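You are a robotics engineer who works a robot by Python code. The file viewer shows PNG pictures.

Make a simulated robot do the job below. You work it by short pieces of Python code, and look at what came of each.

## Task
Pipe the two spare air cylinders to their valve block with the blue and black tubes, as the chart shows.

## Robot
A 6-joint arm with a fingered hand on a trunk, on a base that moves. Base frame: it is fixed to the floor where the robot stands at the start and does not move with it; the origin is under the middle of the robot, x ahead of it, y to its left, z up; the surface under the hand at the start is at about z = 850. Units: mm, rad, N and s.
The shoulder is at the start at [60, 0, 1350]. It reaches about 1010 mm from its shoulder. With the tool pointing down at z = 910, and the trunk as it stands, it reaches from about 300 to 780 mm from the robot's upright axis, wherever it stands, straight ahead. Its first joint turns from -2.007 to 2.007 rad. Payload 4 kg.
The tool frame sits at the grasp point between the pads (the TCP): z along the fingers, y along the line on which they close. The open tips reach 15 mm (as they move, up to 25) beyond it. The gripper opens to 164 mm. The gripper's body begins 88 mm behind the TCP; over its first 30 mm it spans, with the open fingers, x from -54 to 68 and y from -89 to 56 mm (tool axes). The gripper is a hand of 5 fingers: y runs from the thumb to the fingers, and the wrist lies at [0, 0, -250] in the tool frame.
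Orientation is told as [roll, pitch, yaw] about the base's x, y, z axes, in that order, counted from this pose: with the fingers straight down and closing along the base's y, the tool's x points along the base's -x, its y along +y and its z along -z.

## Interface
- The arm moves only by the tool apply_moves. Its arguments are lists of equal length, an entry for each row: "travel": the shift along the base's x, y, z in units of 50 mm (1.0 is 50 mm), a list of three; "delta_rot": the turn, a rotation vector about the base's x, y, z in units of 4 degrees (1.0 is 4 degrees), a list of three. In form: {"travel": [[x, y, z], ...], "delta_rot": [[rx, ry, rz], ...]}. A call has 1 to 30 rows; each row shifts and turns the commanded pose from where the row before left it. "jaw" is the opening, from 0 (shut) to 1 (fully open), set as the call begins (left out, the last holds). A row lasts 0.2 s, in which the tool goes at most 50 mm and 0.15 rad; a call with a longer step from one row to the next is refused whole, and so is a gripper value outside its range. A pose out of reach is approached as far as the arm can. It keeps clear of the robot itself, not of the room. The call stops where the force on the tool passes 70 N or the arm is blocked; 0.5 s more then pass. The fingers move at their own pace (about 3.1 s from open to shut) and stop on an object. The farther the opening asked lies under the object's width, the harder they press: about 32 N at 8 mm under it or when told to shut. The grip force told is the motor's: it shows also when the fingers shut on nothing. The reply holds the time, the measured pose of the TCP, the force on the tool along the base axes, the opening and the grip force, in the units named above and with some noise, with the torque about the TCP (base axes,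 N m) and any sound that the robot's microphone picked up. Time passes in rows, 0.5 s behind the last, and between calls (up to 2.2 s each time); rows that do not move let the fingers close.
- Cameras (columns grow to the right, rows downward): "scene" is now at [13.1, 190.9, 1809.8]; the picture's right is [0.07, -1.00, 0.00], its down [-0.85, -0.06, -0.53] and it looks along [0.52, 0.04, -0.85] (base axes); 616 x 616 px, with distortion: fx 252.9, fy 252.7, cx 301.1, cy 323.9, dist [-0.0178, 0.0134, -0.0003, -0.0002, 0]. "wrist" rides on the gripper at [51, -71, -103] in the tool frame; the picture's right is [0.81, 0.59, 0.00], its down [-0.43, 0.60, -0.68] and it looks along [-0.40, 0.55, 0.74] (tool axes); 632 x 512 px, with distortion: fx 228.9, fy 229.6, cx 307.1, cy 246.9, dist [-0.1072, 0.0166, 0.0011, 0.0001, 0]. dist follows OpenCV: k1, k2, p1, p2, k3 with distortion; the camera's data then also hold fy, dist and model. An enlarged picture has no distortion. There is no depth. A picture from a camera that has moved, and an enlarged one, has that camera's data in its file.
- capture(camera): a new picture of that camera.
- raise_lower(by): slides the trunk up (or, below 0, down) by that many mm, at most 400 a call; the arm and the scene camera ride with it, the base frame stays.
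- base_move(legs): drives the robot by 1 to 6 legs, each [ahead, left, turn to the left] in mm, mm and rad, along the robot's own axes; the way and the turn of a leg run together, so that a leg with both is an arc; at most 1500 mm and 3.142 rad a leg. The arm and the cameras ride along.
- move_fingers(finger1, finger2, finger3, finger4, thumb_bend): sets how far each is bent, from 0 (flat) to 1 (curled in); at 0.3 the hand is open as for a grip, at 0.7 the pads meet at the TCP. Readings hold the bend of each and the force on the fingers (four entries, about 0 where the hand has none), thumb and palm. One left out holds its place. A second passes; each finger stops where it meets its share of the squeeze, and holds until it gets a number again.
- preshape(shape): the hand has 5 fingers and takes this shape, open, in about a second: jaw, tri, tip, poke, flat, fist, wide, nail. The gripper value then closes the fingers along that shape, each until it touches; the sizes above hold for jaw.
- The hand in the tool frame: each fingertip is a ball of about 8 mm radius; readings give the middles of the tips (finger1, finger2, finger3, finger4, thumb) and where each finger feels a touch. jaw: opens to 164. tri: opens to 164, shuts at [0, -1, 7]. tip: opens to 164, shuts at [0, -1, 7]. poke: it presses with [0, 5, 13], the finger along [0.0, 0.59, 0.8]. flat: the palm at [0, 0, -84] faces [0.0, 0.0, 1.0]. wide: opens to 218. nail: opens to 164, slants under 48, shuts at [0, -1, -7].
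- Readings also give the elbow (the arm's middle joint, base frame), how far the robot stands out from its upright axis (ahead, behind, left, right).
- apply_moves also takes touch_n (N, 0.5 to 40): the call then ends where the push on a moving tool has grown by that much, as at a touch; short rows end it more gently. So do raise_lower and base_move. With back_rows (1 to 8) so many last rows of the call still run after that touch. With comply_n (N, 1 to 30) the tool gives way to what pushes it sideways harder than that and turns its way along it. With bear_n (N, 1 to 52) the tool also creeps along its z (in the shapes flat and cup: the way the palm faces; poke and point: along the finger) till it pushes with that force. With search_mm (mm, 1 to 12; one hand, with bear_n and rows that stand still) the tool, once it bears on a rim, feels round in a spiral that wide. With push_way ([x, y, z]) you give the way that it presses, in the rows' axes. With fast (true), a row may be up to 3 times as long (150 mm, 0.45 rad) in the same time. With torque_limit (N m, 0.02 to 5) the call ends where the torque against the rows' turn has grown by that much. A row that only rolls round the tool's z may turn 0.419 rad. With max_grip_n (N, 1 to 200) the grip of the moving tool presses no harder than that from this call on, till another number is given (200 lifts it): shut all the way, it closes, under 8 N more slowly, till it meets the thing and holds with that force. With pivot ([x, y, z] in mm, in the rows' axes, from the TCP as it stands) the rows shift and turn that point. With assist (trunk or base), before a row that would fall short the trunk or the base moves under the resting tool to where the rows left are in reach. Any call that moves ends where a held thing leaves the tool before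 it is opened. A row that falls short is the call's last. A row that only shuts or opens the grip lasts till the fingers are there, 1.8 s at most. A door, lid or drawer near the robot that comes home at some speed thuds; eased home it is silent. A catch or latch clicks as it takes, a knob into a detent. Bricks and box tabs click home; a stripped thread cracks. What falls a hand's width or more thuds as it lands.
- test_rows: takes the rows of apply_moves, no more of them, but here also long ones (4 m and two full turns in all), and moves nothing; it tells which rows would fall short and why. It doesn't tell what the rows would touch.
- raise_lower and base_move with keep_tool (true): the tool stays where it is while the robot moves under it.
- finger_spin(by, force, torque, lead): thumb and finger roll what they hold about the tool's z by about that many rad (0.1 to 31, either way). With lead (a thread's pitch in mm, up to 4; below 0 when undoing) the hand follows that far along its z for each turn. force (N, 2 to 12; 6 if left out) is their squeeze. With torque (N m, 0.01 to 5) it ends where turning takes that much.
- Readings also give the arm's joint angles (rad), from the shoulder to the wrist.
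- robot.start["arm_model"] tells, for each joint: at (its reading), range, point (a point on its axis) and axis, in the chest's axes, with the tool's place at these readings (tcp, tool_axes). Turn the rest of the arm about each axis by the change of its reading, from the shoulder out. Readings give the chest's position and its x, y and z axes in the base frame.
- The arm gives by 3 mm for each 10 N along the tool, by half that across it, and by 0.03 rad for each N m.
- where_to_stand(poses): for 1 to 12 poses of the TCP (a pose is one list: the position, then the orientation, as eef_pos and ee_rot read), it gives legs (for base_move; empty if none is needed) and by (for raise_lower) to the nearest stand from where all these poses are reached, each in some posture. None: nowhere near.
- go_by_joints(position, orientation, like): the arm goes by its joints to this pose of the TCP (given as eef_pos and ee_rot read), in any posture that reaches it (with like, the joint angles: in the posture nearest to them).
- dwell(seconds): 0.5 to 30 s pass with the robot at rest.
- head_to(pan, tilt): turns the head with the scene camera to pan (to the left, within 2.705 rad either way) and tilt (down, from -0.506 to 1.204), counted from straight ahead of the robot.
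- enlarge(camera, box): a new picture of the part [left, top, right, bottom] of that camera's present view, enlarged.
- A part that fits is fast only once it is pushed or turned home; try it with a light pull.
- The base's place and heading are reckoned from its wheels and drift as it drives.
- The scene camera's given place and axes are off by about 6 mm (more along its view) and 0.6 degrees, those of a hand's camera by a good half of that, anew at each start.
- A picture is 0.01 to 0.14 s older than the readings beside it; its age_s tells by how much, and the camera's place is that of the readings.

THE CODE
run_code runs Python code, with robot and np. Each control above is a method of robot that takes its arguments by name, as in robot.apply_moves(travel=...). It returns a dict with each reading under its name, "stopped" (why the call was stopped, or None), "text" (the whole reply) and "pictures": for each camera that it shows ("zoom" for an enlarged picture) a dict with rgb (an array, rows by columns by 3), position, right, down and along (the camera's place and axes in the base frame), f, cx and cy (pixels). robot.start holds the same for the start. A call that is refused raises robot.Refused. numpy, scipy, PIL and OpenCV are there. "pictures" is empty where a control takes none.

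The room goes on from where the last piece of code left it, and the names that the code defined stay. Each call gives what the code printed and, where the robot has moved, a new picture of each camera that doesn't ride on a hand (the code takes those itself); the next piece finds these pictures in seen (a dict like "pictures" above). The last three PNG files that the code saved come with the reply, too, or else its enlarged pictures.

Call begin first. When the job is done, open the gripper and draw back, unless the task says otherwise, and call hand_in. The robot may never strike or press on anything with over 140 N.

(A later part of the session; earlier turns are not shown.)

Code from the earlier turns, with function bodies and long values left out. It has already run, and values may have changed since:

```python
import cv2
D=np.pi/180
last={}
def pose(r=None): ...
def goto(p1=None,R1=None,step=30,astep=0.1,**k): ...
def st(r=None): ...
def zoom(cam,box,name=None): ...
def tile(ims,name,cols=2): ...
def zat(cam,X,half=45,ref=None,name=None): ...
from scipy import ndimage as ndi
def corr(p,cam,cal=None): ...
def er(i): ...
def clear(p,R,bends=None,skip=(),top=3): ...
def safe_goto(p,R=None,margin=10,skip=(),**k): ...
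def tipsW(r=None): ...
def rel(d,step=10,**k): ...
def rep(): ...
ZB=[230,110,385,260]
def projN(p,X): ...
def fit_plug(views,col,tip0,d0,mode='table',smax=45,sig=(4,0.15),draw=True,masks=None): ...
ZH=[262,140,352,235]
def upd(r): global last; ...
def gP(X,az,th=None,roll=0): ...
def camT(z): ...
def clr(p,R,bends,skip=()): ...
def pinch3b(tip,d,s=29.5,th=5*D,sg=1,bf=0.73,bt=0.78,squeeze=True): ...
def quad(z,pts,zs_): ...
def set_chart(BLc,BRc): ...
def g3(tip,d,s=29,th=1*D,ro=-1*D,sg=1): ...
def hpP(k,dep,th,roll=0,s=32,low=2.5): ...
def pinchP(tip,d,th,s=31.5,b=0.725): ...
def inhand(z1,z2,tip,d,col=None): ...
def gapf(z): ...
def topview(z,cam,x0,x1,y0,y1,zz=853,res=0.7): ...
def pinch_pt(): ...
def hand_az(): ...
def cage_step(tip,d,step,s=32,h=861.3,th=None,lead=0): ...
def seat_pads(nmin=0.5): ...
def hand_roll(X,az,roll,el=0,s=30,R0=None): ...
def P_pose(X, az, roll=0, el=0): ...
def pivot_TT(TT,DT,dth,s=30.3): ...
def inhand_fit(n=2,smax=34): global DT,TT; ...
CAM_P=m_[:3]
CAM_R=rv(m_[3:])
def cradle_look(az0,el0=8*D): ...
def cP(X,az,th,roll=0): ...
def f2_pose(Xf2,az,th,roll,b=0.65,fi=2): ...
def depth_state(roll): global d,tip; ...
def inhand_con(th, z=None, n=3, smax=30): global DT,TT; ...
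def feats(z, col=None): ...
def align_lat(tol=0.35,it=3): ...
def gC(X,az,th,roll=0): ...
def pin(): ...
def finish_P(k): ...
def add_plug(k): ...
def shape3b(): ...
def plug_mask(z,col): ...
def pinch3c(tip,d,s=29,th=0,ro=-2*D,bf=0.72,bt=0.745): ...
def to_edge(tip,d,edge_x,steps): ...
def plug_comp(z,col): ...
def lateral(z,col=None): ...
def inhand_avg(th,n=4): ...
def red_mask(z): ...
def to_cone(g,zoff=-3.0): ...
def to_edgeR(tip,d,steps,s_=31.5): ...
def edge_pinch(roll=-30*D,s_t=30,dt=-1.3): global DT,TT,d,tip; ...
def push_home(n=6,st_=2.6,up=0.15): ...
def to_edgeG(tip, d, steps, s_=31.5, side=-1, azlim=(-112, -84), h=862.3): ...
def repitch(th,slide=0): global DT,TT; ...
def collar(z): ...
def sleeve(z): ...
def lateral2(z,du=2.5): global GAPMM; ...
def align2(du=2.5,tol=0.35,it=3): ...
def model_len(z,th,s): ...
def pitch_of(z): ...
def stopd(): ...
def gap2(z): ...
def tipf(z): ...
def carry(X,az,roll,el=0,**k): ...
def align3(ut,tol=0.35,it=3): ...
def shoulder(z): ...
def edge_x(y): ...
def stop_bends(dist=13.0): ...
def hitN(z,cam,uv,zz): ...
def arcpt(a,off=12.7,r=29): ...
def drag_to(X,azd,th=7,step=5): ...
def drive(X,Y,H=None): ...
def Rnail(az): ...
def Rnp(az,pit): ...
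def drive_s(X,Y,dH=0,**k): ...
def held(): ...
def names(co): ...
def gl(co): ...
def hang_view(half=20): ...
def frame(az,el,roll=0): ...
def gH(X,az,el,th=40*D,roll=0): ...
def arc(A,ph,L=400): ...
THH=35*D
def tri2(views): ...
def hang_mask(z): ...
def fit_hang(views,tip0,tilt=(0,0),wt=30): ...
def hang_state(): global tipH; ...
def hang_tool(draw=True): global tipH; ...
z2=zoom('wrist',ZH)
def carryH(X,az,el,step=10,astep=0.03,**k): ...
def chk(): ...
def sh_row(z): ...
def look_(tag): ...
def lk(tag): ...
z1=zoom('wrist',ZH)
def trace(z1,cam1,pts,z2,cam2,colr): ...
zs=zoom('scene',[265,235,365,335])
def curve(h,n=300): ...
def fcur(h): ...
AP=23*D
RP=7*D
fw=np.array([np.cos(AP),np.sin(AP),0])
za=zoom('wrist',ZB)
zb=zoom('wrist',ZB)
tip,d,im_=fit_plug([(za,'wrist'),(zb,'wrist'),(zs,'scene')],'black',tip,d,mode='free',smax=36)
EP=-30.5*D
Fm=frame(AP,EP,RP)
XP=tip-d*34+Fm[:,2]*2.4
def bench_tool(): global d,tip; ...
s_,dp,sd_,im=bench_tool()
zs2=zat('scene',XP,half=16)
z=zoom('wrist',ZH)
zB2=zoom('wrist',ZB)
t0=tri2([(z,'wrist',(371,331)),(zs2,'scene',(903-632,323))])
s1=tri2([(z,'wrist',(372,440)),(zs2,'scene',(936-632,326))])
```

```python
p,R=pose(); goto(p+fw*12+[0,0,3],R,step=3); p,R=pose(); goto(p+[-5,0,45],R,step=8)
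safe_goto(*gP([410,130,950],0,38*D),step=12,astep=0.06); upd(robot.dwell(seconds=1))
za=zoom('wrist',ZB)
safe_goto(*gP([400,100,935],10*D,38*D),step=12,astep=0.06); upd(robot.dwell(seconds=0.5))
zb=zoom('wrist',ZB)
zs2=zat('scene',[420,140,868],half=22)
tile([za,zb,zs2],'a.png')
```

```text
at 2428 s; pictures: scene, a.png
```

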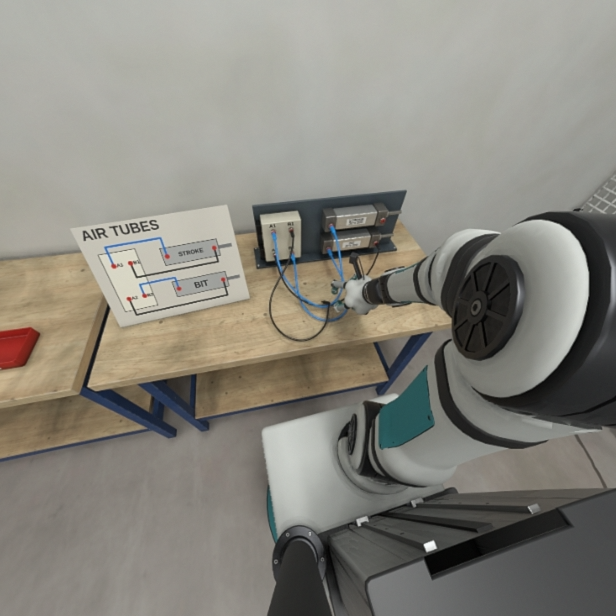

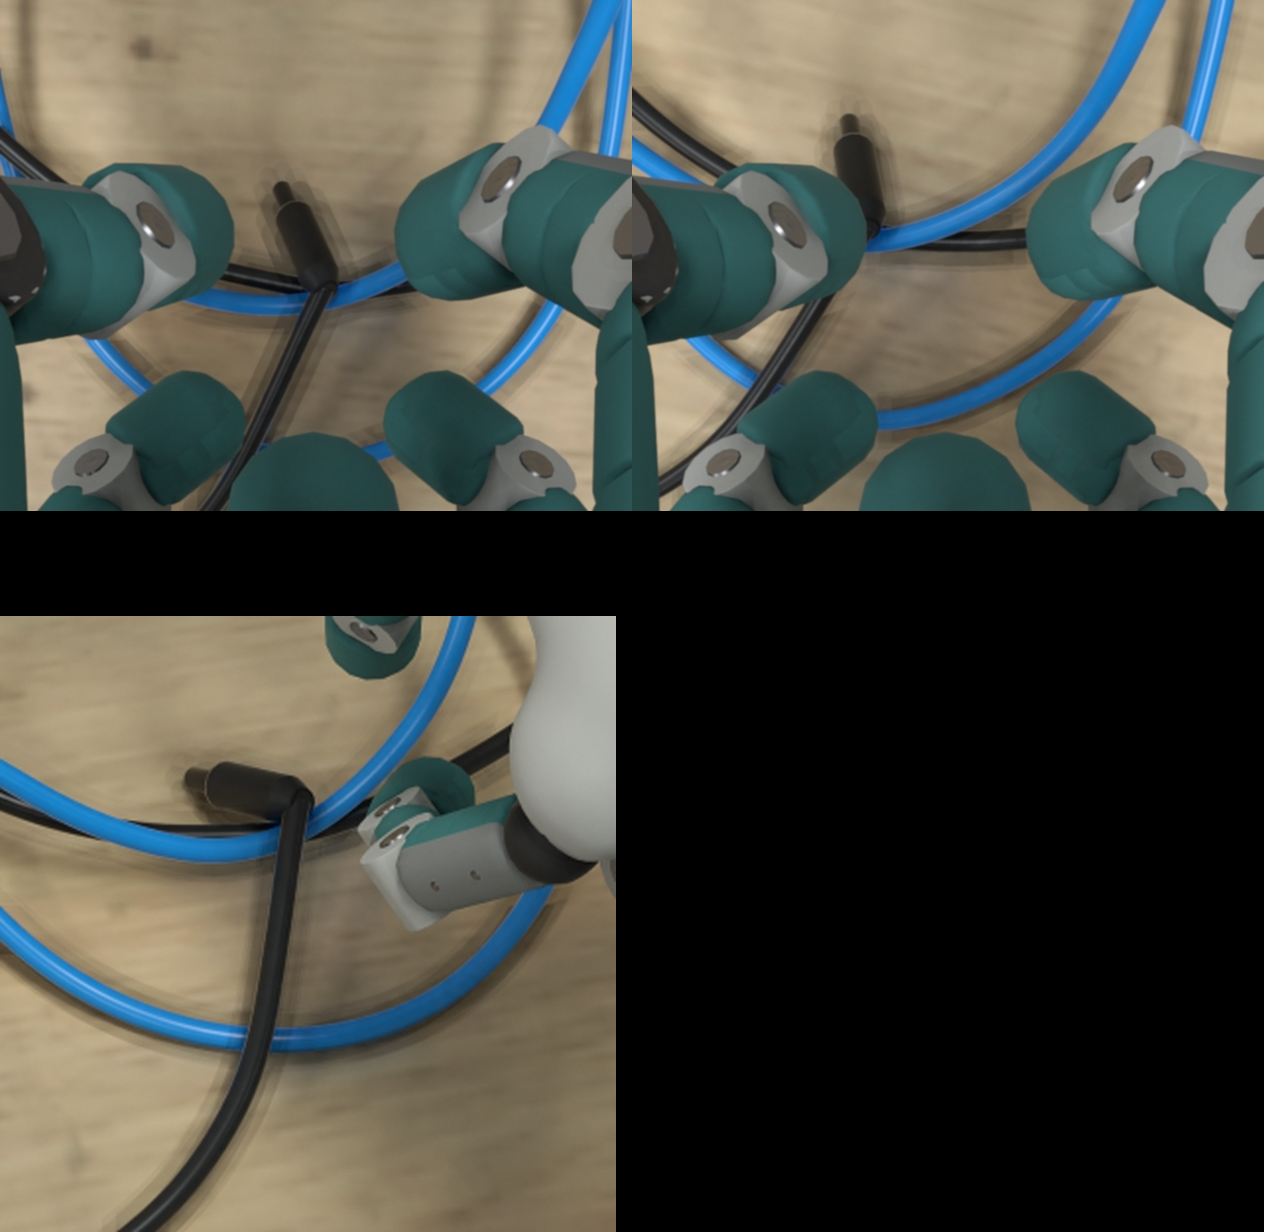

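```python
def trace2(z1,cam1,pts,z2,cam2,poly):
    poly=np.array(poly,float); PL=np.vstack([np.linspace(poly[i],poly[i+1],60) for i in range(len(poly)-1)]); c2=corr(z2,cam2); out=[]
    for uv in pts:
        Xs=np.array([hitN(z1,cam1,np.array(uv,float),h) for h in np.arange(850,895,1.)]); u2=projN(c2,Xs); e=np.linalg.norm(u2[:,None]-PL[None],axis=2).min(1); out.append(np.r_[Xs[e.argmin()],e.min()])
    return np.array(out)
pts=[(296,810-616),(288,880-616),(278,940-616),(268,1000-616),(256,1050-616),(236,1105-616)]
print(trace2(zs2,'scene',pts,za,'wrist',[(328,286),(305,325),(280,380),(255,430),(232,470),(208,508)]))
print(trace2(zs2,'scene',pts,zb,'wrist',[(868-632,232),(822-632,305),(790-632,358),(755-632,400),(700-632,455),(660-632,485)]))
print('cone',tri2([(za,'wrist',(324,284)),(zs2,'scene',(298,797-616))]))
for uv in ((215,1030),(300,1039),(150,1003),(380,1026)): print('low blue',hitN(zs2,'scene',np.array([uv[0],uv[1]-616.]),853))
for uv in ((150,843),(220,849),(340,812),(400,750)): print('up blue',hitN(zs2,'scene',np.array([uv[0],uv[1]-616.]),869))
```

```text
[[432.5 133.5 888.    1.8]
 [417.5 140.  882.    0.2]
 [403.4 147.  879.    0.8]
 [401.3 148.2 859.    3.2]
 [394.2 152.8 850.    2.9]
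 [379.  163.  852.    0.2]]
[[443.3 128.4 874.    4.9]
 [428.5 134.8 867.    0.2]
 [415.5 141.2 862.    0.1]
 [399.9 148.9 861.    0.3]
 [375.5 161.6 878.    0.3]
 [373.2 165.7 861.    3.7]]
cone [444.8 127.8 876.9]
low blue [400.3 161.2 853. ]
low blue [392.6 142.7 853. ]
low blue [411.9 173.7 853. ]
low blue [391.3 123.2 853. ]
up blue [446.4 163.8 869. ]
up blue [440.3 148.1 869. ]
up blue [443.8 116.5 869. ]
up blue [458.6  95.8 869. ]
at 2428 s; pictures: none, as the robot has not moved
```

```python
XT=np.array([419.5,139.3,866.5]); AT=155*D
upd(robot.move_fingers(finger1=0.54,thumb_bend=0.54))
safe_goto(*gP([390,120,990],40*D,20*D)); safe_goto(*gP([390,130,990],100*D,12*D)); r=safe_goto(*gP(XT+[0,0,70],AT,12*D)); st()
upd(robot.dwell(seconds=0.5)); za=zoom('wrist',ZB)
r=safe_goto(*gP(XT+[0,0,28],AT,12*D),step=8); upd(robot.dwell(seconds=0.5)); zb=zoom('wrist',ZB)
def mark(z_,cam,Xs):
    im=np.ascontiguousarray(z_['rgb']).astype(np.uint8).copy()
    for uv in projN(corr(z_,cam),np.array(Xs,float)): cv2.circle(im,(int(uv[0]),int(uv[1])),3,(255,255,0),-1)
    return im
TP=[XT,[443,128,876],[397,150,860]]
zs2=zat('scene',XT,half=22)
tile([mark(za,'wrist',TP),mark(zb,'wrist',TP),mark(zs2,'scene',TP)],'a.png')
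```

```text
pos [416.9, 139.3, 943.3] rot [-0.174, 0.123, -1.384] F [-0.8, -0.2, -0.5] op 32.9 g 0.0 ff [0.1, 0.1, 0.0, 0.0, 0.0, 0.1] q [0.157, 0.272, 0.0, 1.915, 0.058, 1.162, -0.394]
at 2439 s; pictures: scene, a.png
```

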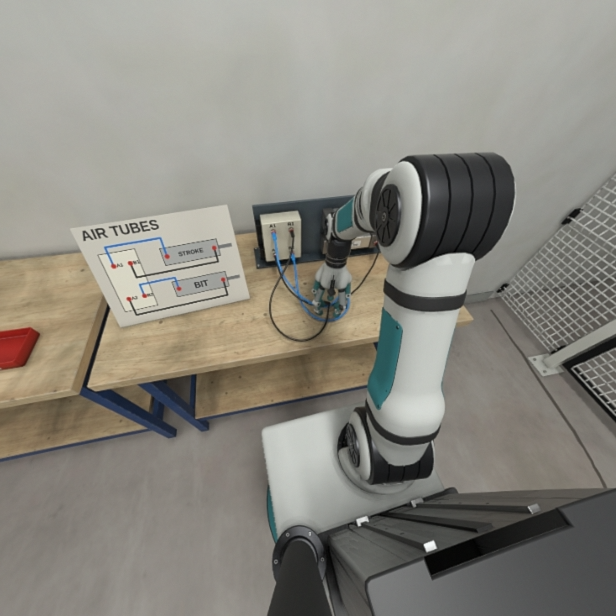

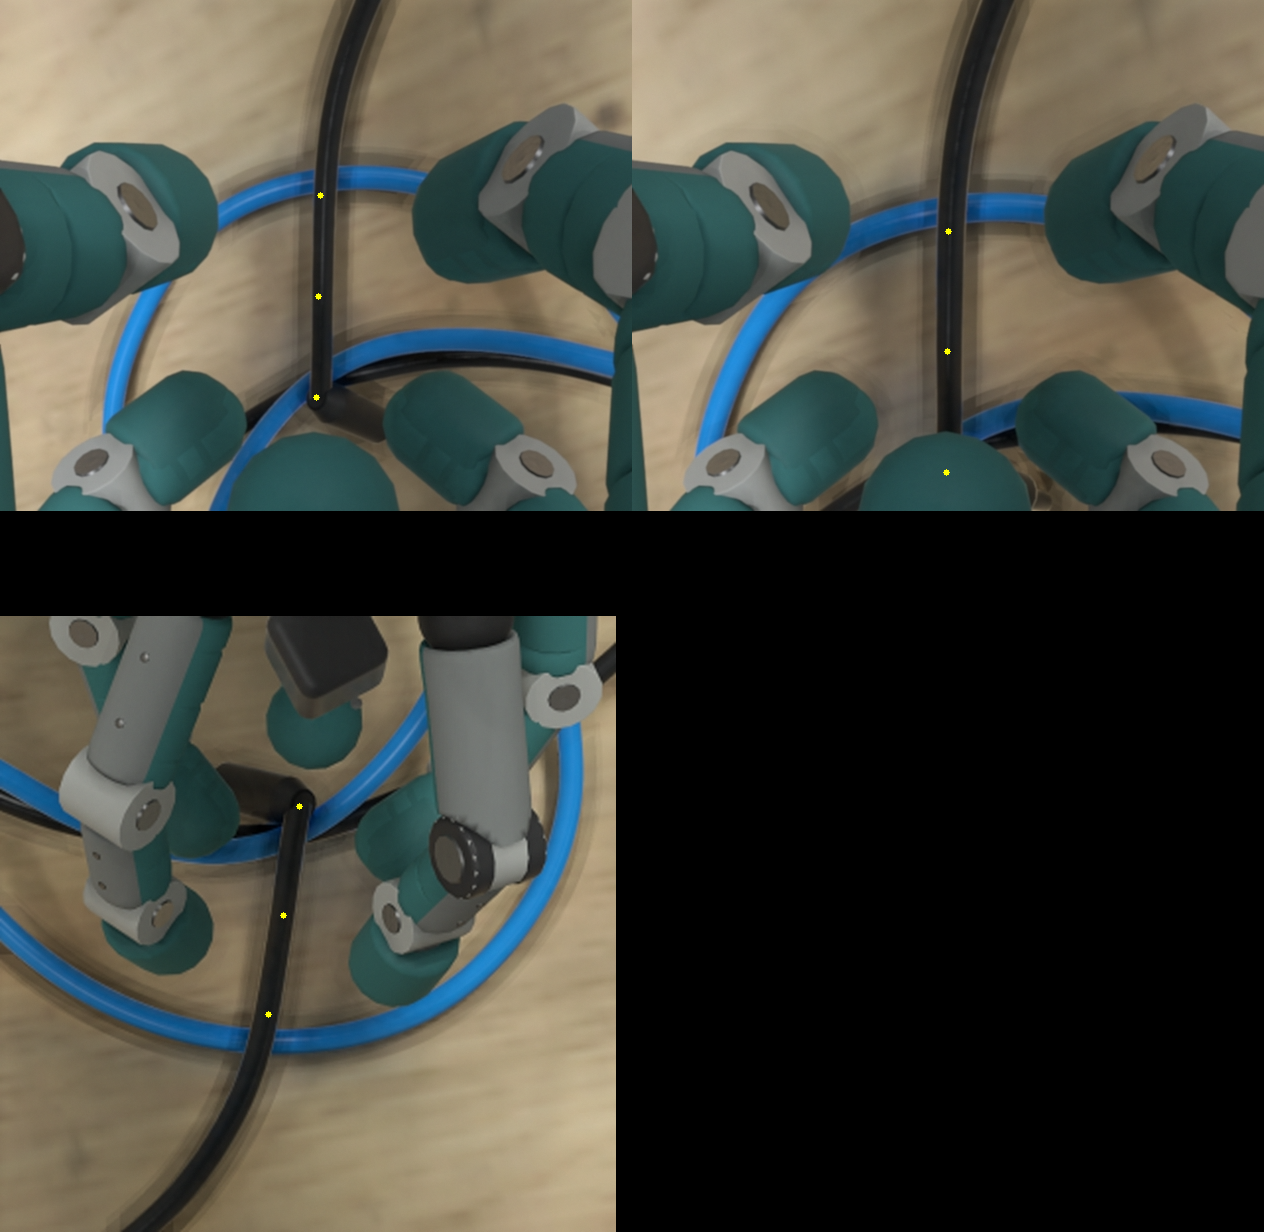

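```python
fwT=np.array([np.cos(AT),np.sin(AT),0]); XT2=XT+fwT*3+[0,0.8,-3.2]
upd(robot.move_fingers(finger2=0.655,finger4=0.655))
goto(*gP(XT2,AT,12*D),step=3,touch_n=3); st(); z0=zoom('wrist',ZH); print(pinch_pt())
upd(robot.move_fingers(finger2=0.765,finger4=0.765)); rep(); z1=zoom('wrist',ZH); print(last['touch'],last['fingertips'])
rel([4,-2,22],3); rep(); z2=zoom('wrist',ZH)
zs2=zat('scene',XT,half=22)
tile([z0,z1,z2,zs2],'a.png')
```

```text
pos [414.8, 140.3, 871.6] rot [-0.171, 0.119, -1.396] F [0.7, -0.5, 0.7] op 32.9 g 0.0 ff [0.0, 0.0, 0.1, 0.1, 0.0, 0.0] q [0.155, 0.379, 0.0, 1.976, 0.065, 0.986, -0.394] 
[418.7 138.6 864.4]
 tcp z 871.8 F [-0.09, -0.13, 0.24] bend [0.54, 0.7, 1.0, 0.7, 0.54] ff [0.0, 0.1, 0.1, 0.1, 0.1, 0.0] P [417.5 148.  866.9] [410.3 131.1 866.4] d 18.5 []
Traceback (most recent call last):
  File "code383", line 4, in <module>
    upd(robot.move_fingers(finger2=0.765,finger4=0.765)); rep(); z1=zoom('wrist',ZH); print(last['touch'],last['fingertips'])
                                                                                            ~~~~^^^^^^^^^
KeyError: 'touch'
at 2444 s; pictures: scene, 3597_zoom.png, 3599_zoom.png
```

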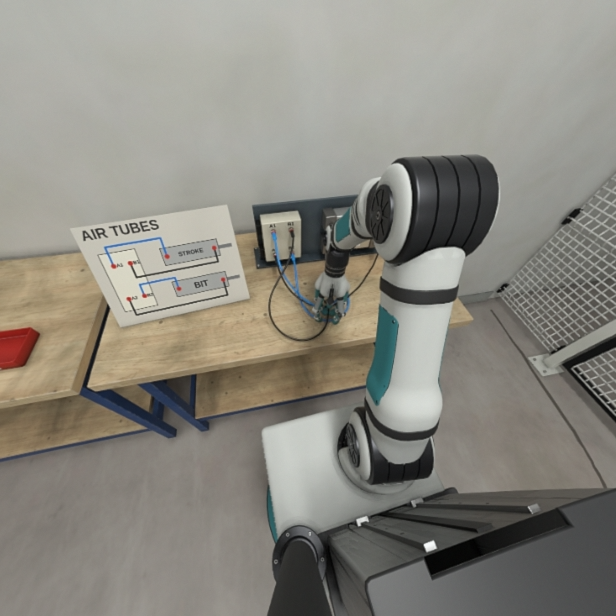

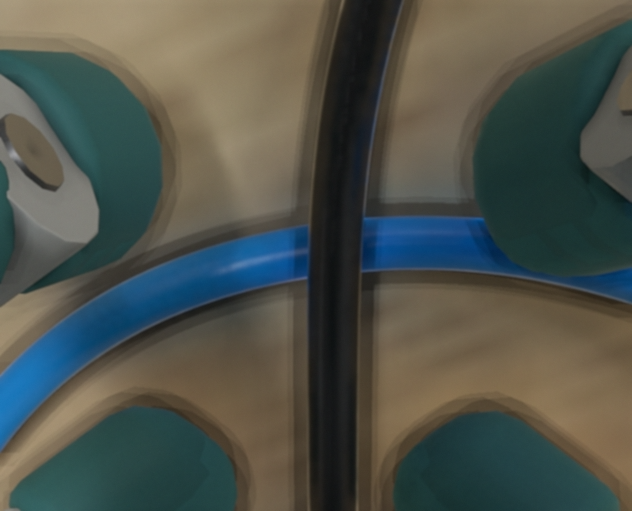

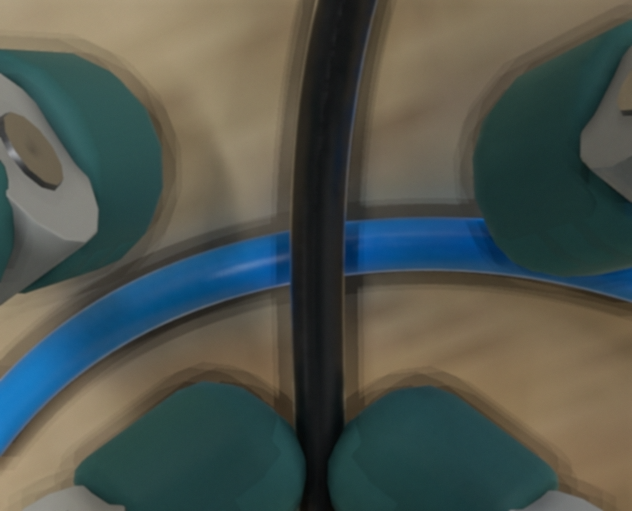

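```python
upd(robot.dwell(seconds=0.5)); rep(); print(last['fingertips']); z1=zoom('wrist',ZH)
zs2=zat('scene',XT,half=18)
tile([z1,zs2],'a.png')
```

```text
tcp z 871.7 F [0.25, -0.19, 0.2] bend [0.54, 0.7, 1.0, 0.7, 0.54] ff [0.0, 0.0, 0.1, 0.0, 0.0, 0.0] P [417.5 148.1 866.8] [410.3 131.2 866.3] d 18.5 []
[[38.6, -13.7, 7.9], [6.7, 5.0, 5.0], [11.2, -16.5, -47.0], [-8.7, -5.2, 5.4], [0.1, -41.3, 7.1]]
at 2445 s; pictures: scene, a.png
```

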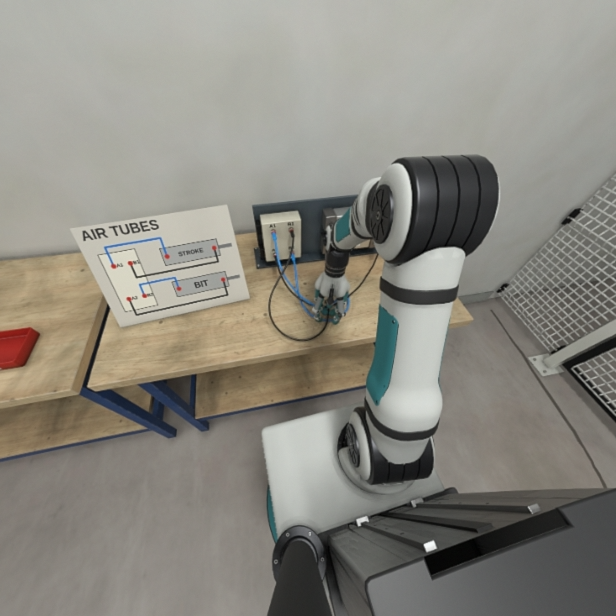

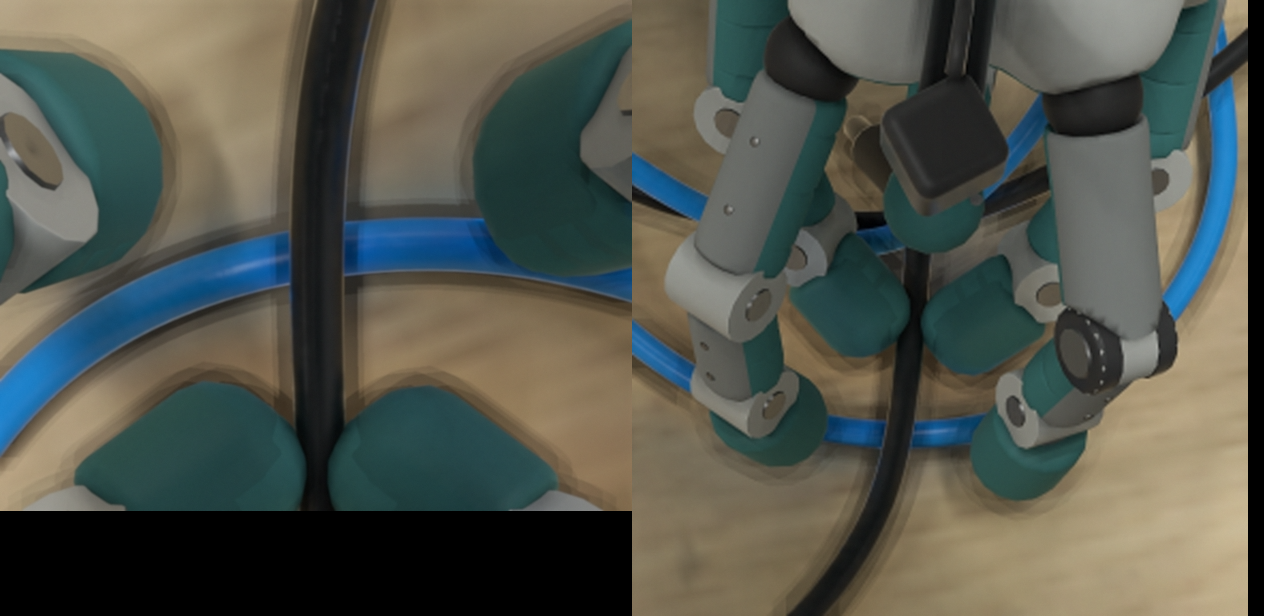

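```python
upd(robot.move_fingers(finger2=0.665,finger4=0.665)); upd(robot.dwell(seconds=0.5)); z0=zoom('wrist',ZH); c=corr(z0,'wrist')
im=np.asarray(z0['rgb']).astype(float); L=ndi.gaussian_filter(im.mean(2),(3,0.6))
for v in (60,140,320,370,420,470,500):
    g=np.gradient(L[v]); u0=270+np.argmin(L[v,270:380]); a=u0-45+np.argmin(g[u0-45:u0+2]); b=u0-2+np.argmax(g[u0-2:u0+45]); dep=6*c['f']/(b-a)
    X=np.array(c['position'])+dep*(np.array(c['along'])+np.array(c['right'])*((a+b)/2-c['cx'])/c['f']+np.array(c['down'])*(v-c['cy'])/c['f']); print(v,a,b,b-a,X)
print(pinch_pt())
tile([z0],'a.png',1)
```

```text
60 345 400 55 [378.9 164.7 850.8]
140 332 384 52 [386.5 159.6 847.5]
320 323 372 49 [404.8 150.  850.1]
370 323 372 49 [409.5 147.8 853.3]
420 325 372 47 [416.7 144.8 850.7]
470 326 374 48 [420.4 143.2 856.9]
500 327 374 47 [424.7 141.3 856. ]
[417.3 138.8 863.6]
at 2446 s; pictures: scene, a.png
```

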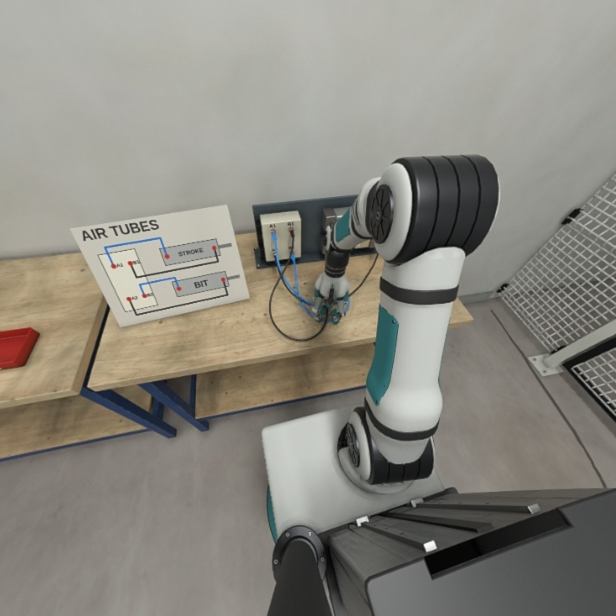

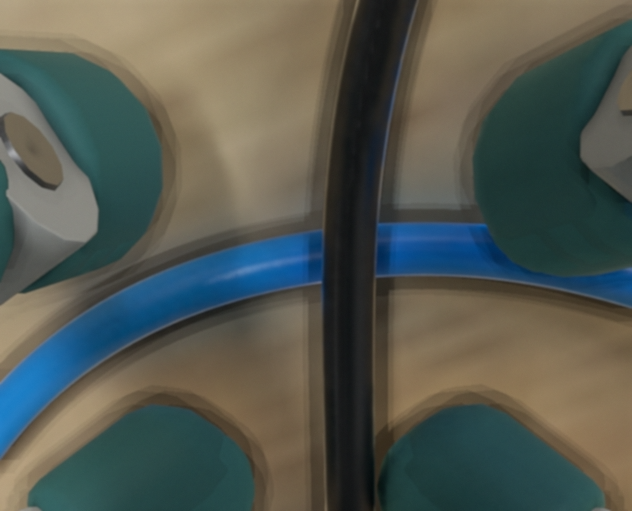

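```python
lT=np.array([-np.sin(AT),np.cos(AT),0])
rel(-fwT*6-lT*3.0,2); rel([0,0,-6],1,touch_n=2); st(); print(pinch_pt())
rel([0,0,0.6],1); z0=zoom('wrist',ZH)
upd(robot.move_fingers(finger2=0.765,finger4=0.765)); upd(robot.dwell(seconds=0.5)); rep(); z1=zoom('wrist',ZH)
rel([3,-1.5,15],3); rep(); z2=zoom('wrist',ZH)
zs2=zat('scene',XT,half=22)
tile([z0,z1,z2,zs2],'a.png')
```

```text
pos [422.7, 141.2, 867.8] rot [-0.171, 0.119, -1.394] F [-0.2, 0.4, 0.2] op 32.8 g 0.1 ff [0.0, 0.1, 0.0, 0.1, 0.0, 0.0] q [0.152, 0.4, 0.0, 1.953, 0.065, 0.986, -0.391] stopped in row 5: the force on the tool changed by as much as was asked; the commanded pose now lies on the row's line, as far along as the tool got
[425.8 139.8 860.1]
 tcp z 868.1 F [-0.16, -0.52, -0.09] bend [0.54, 0.7, 1.0, 0.7, 0.54] ff [0.1, 0.1, 0.0, 0.0, 0.1, 0.1] P [426.3 149.4 862.9] [417.9 132.3 863.5] d 19.1 []
 tcp z 881.7 F None bend [0.54, 0.7, 1.0, 0.7, 0.54] ff [0.0, 0.0, 0.0, 0.0, 0.1, 0.0] P [428.9 148.7 876.5] [420.5 131.6 877.1] d 19.1 []
at 2452 s; pictures: scene, a.png
```

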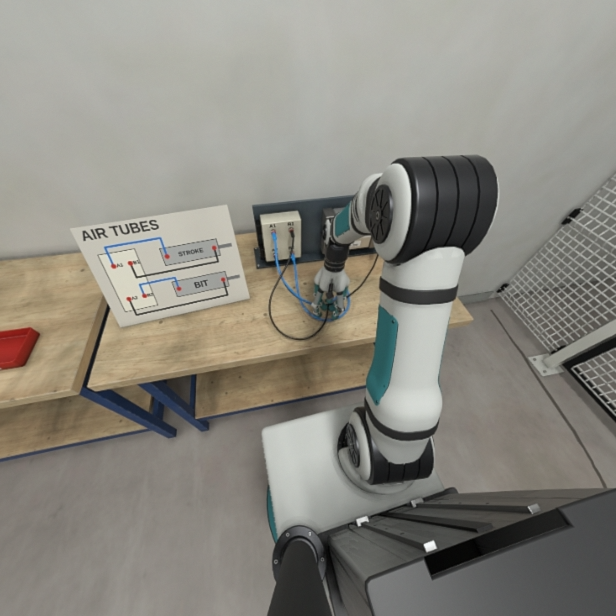

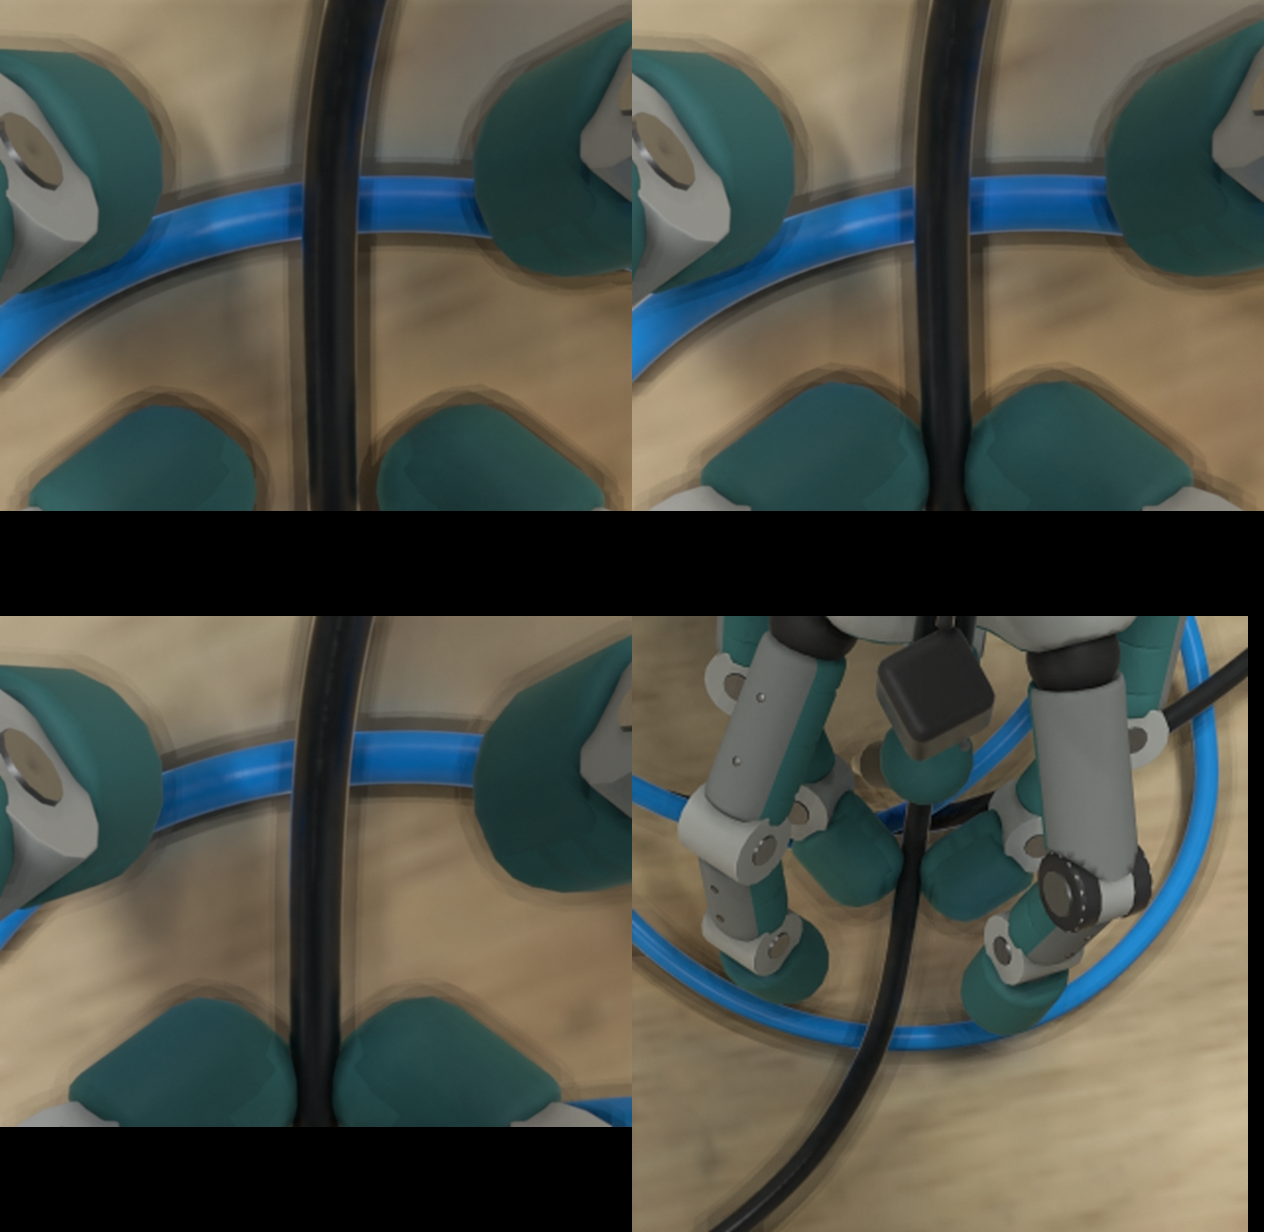

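```python
ims=[]
rel([6,-3,25],4); ims.append(zoom('wrist',ZH)); ims.append(zat('scene',XT+[0,0,30],half=22))
rel([0,0,40],5); ims.append(zoom('wrist',ZH)); ims.append(zat('scene',XT+[0,0,50],half=26)); rep()
tile(ims,'a.png')
```

```text
tcp z 949.0 F None bend [0.54, 0.7, 1.0, 0.7, 0.54] ff [0.0, 0.0, 0.0, 0.0, 0.0, 0.0] P [436.9 145.7 943.8] [428.5 128.6 944.4] d 19.1 []
at 2456 s; pictures: scene, a.png
```

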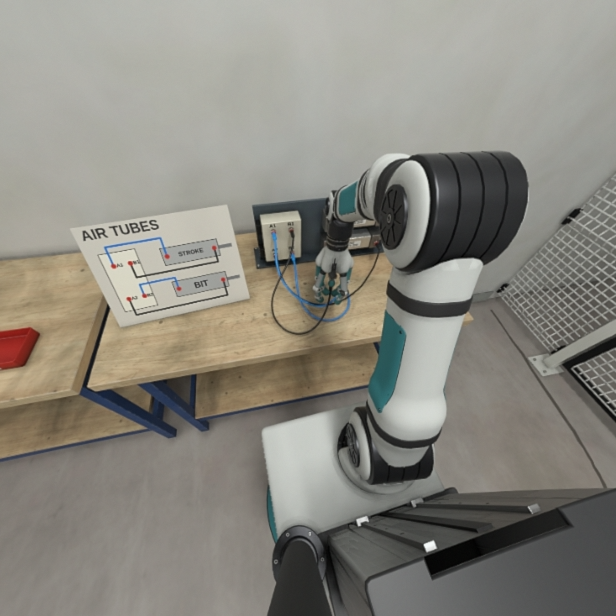

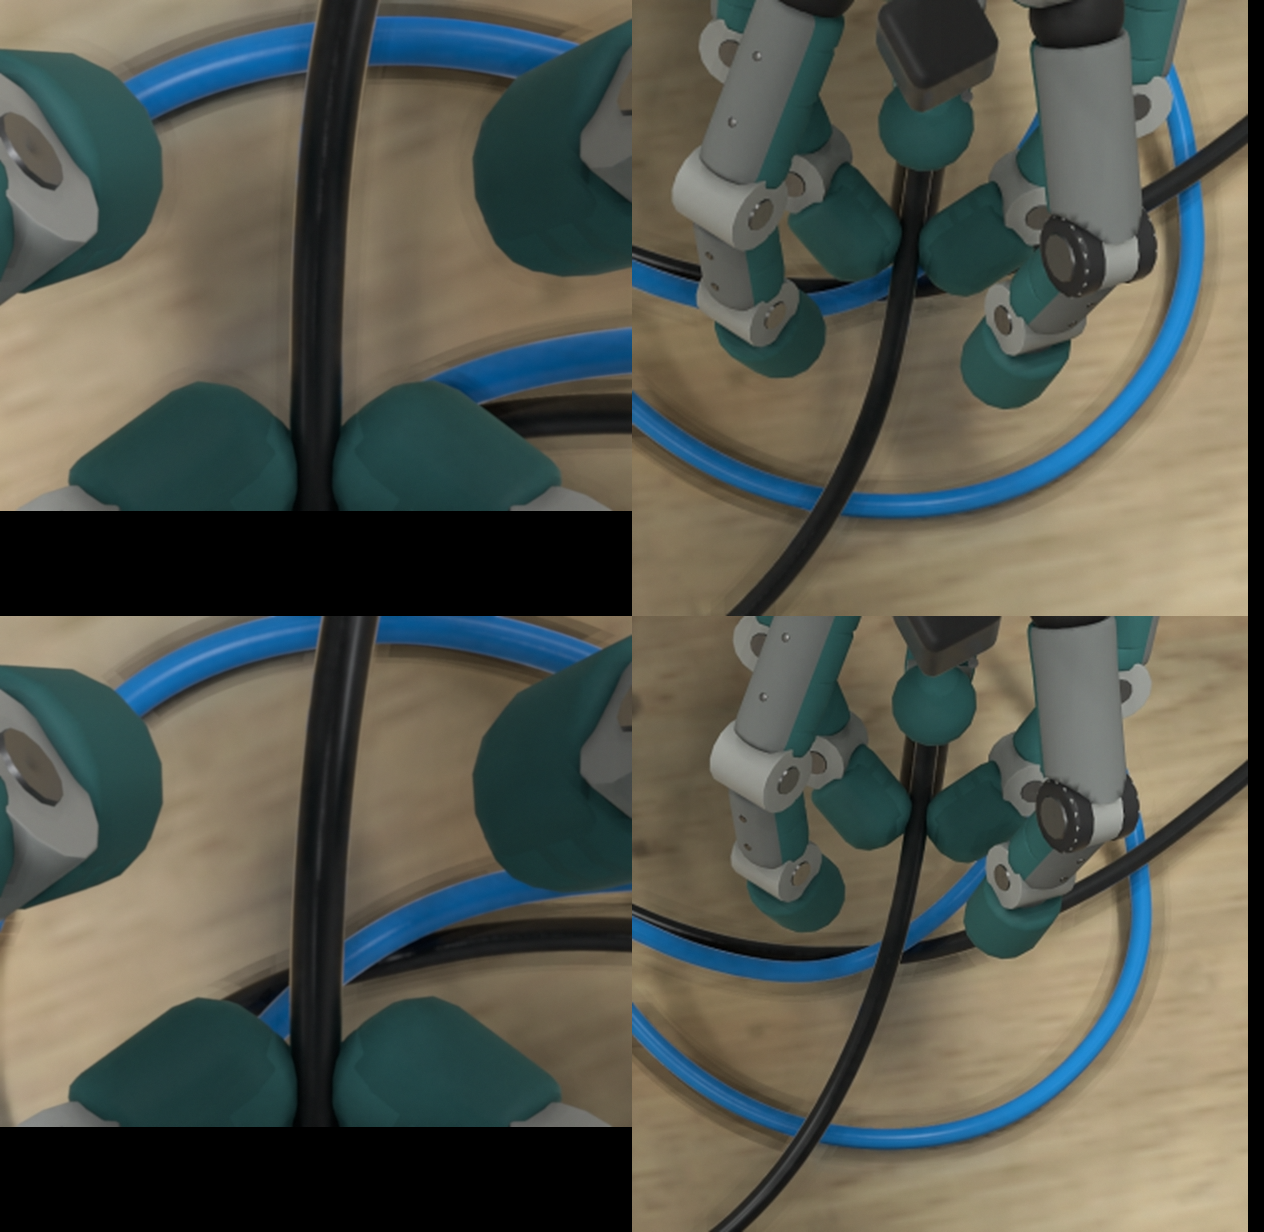

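```python
drive_s(-290,215,keep_tool=True); st()
ims=[]
def lookT(X):
    z=zoom('wrist',ZH); ims.append(cv2.resize(z['rgb'],None,fx=0.6,fy=0.6)); print(gap2(z),np.round(last['joint angles'],2))
for X,A in (([385,100,940],125),([310,80,925],100),([235,100,900],85)):
    r=safe_goto(*gP(X,A*D,12*D),step=10,astep=0.05); lookT(X)
    if r is None: break
upd(robot.head_to(pan=-0.2,tilt=1.0))
zs2=zoom('scene',[200,150,420,370])
tile([np.hstack(ims),zs2],'a.png',1)
```

```text
>> ['cut short: leg 1']
None [-219.6, 216.7, -0.015]
pos [431.2, 136.1, 948.5] rot [-0.171, 0.119, -1.396] F [-0.8, -0.2, 0.9] op 32.8 g 0.1 ff [0.1, 0.1, 0.0, 0.0, 0.0, 0.0] q [0.136, 0.686, 0.0, 1.267, 0.058, 1.386, -0.351] 
32.0 [0.2 0.5 0.  1.5 0.1 1.2 0. ]
31.8 [0.3 0.3 0.  1.8 0.2 1.1 0.3]
31.9 [0.4 0.2 0.  2.1 0.2 0.9 0.5]
at 2469 s; pictures: scene, a.png
```

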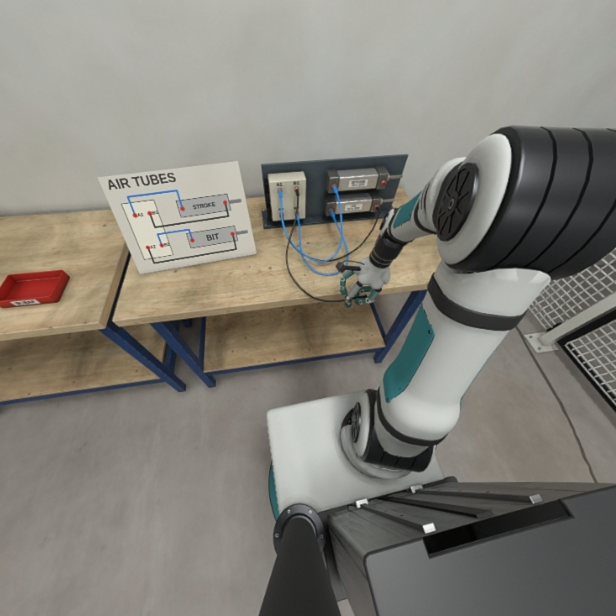

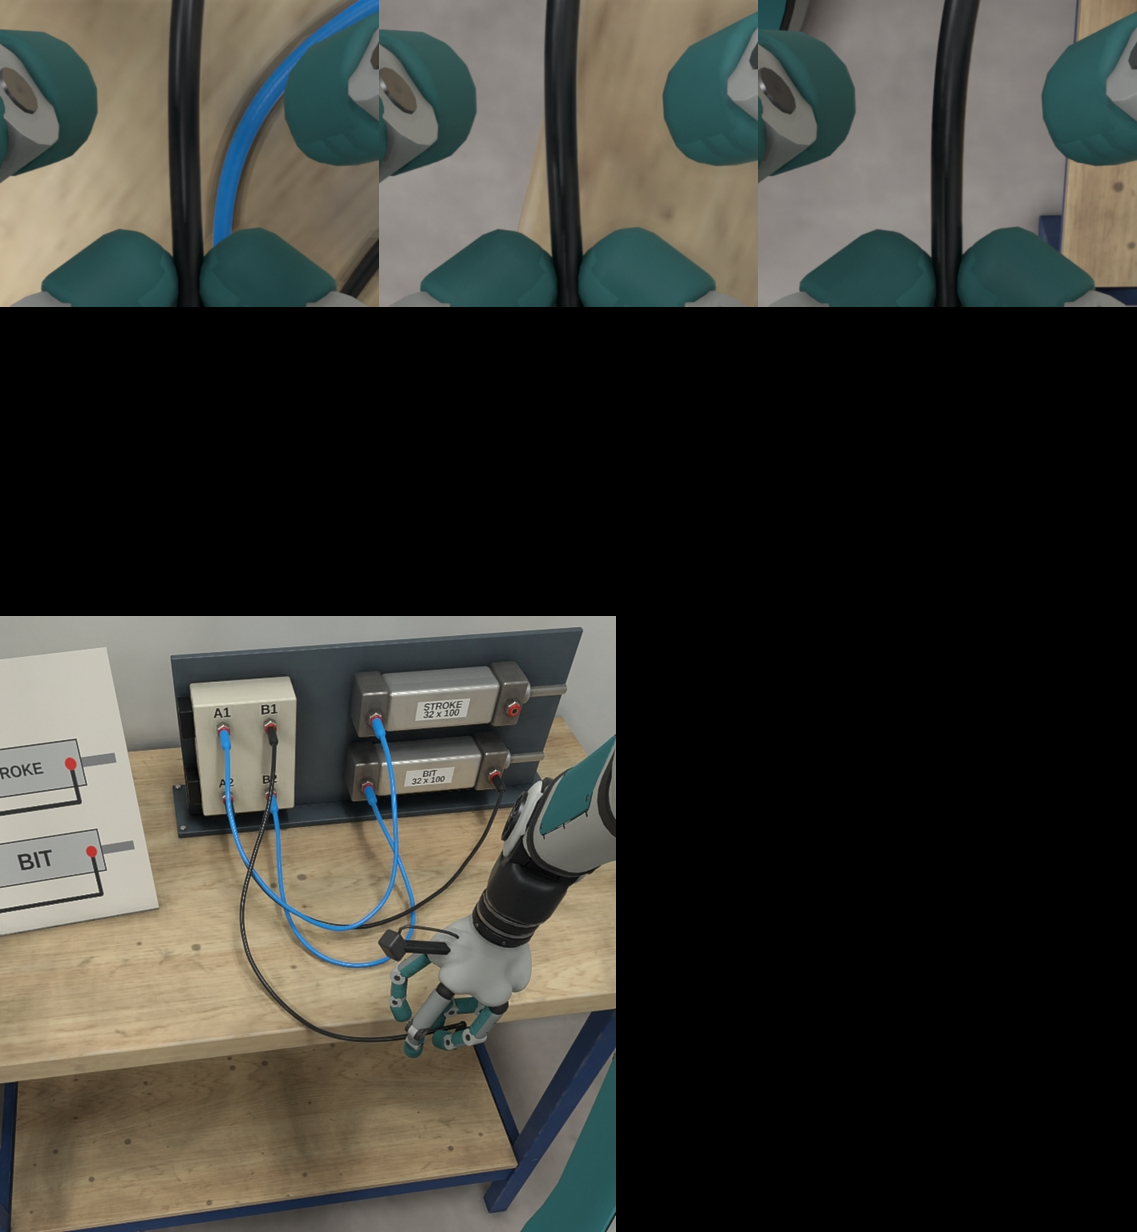

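```python
ims=[]
for X,A in (([185,140,860],68),([180,195,790],55),([195,225,745],55)):
    r=safe_goto(*gP(X,A*D,14*D),step=10,astep=0.05,margin=15); lookT(X)
    if r is None: break
zs2=zoom('scene',[200,180,420,400])
tile([np.hstack(ims),zs2],'a.png',1)
```

```text
31.3 [0.4 0.1 0.  2.4 0.4 0.7 0.6]
28.3 [0.2 0.2 0.  2.5 0.6 0.4 0.8]
26.7 [0.1 0.4 0.  2.5 0.9 0.3 0.6]
at 2476 s; pictures: scene, a.png
```

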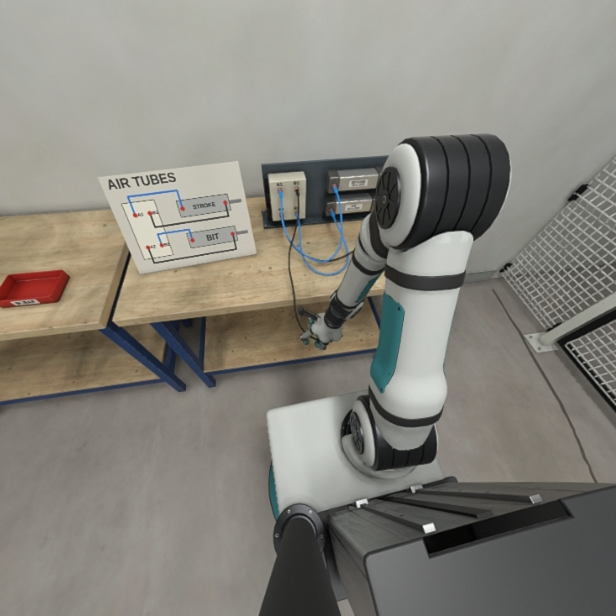

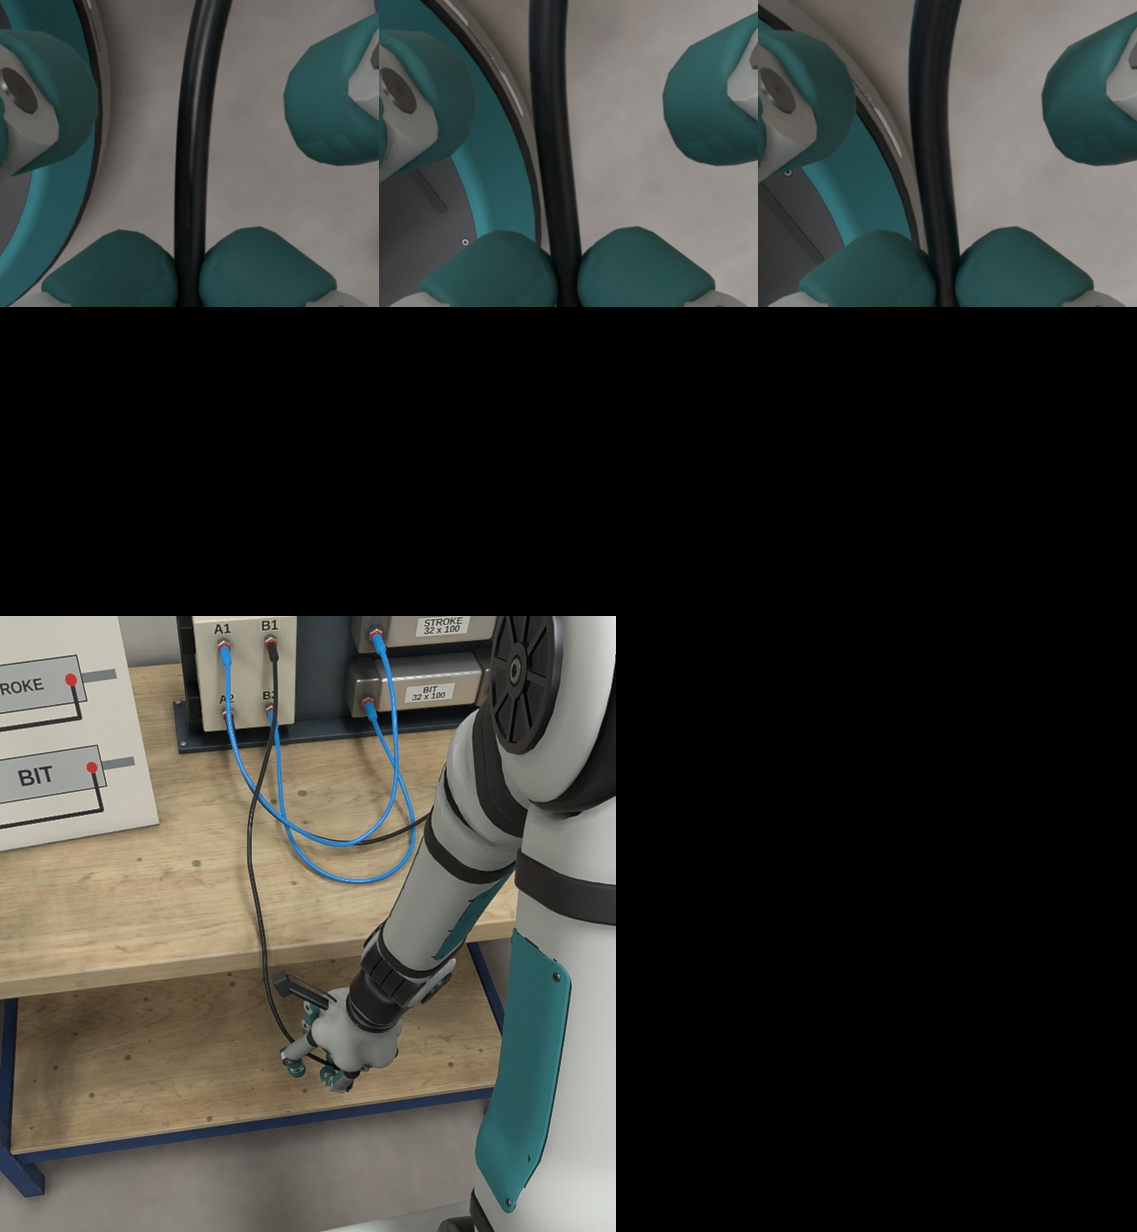

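```python
upd(robot.move_fingers(finger1=0.48,thumb_bend=0.48)); upd(robot.move_fingers(finger2=0.56,finger4=0.56)); upd(robot.dwell(seconds=1.5))
w=robot.capture(camera='wrist')['pictures']['wrist']
p,R=pose(); safe_goto(p+[-15,-90,70],R,step=10)
upd(robot.dwell(seconds=12))
zs2=zoom('scene',[200,180,420,400]); w2=robot.capture(camera='wrist')['pictures']['wrist']
tile([w,w2,zs2],'a.png')
```

```text
at 2495 s; pictures: scene, a.png
```

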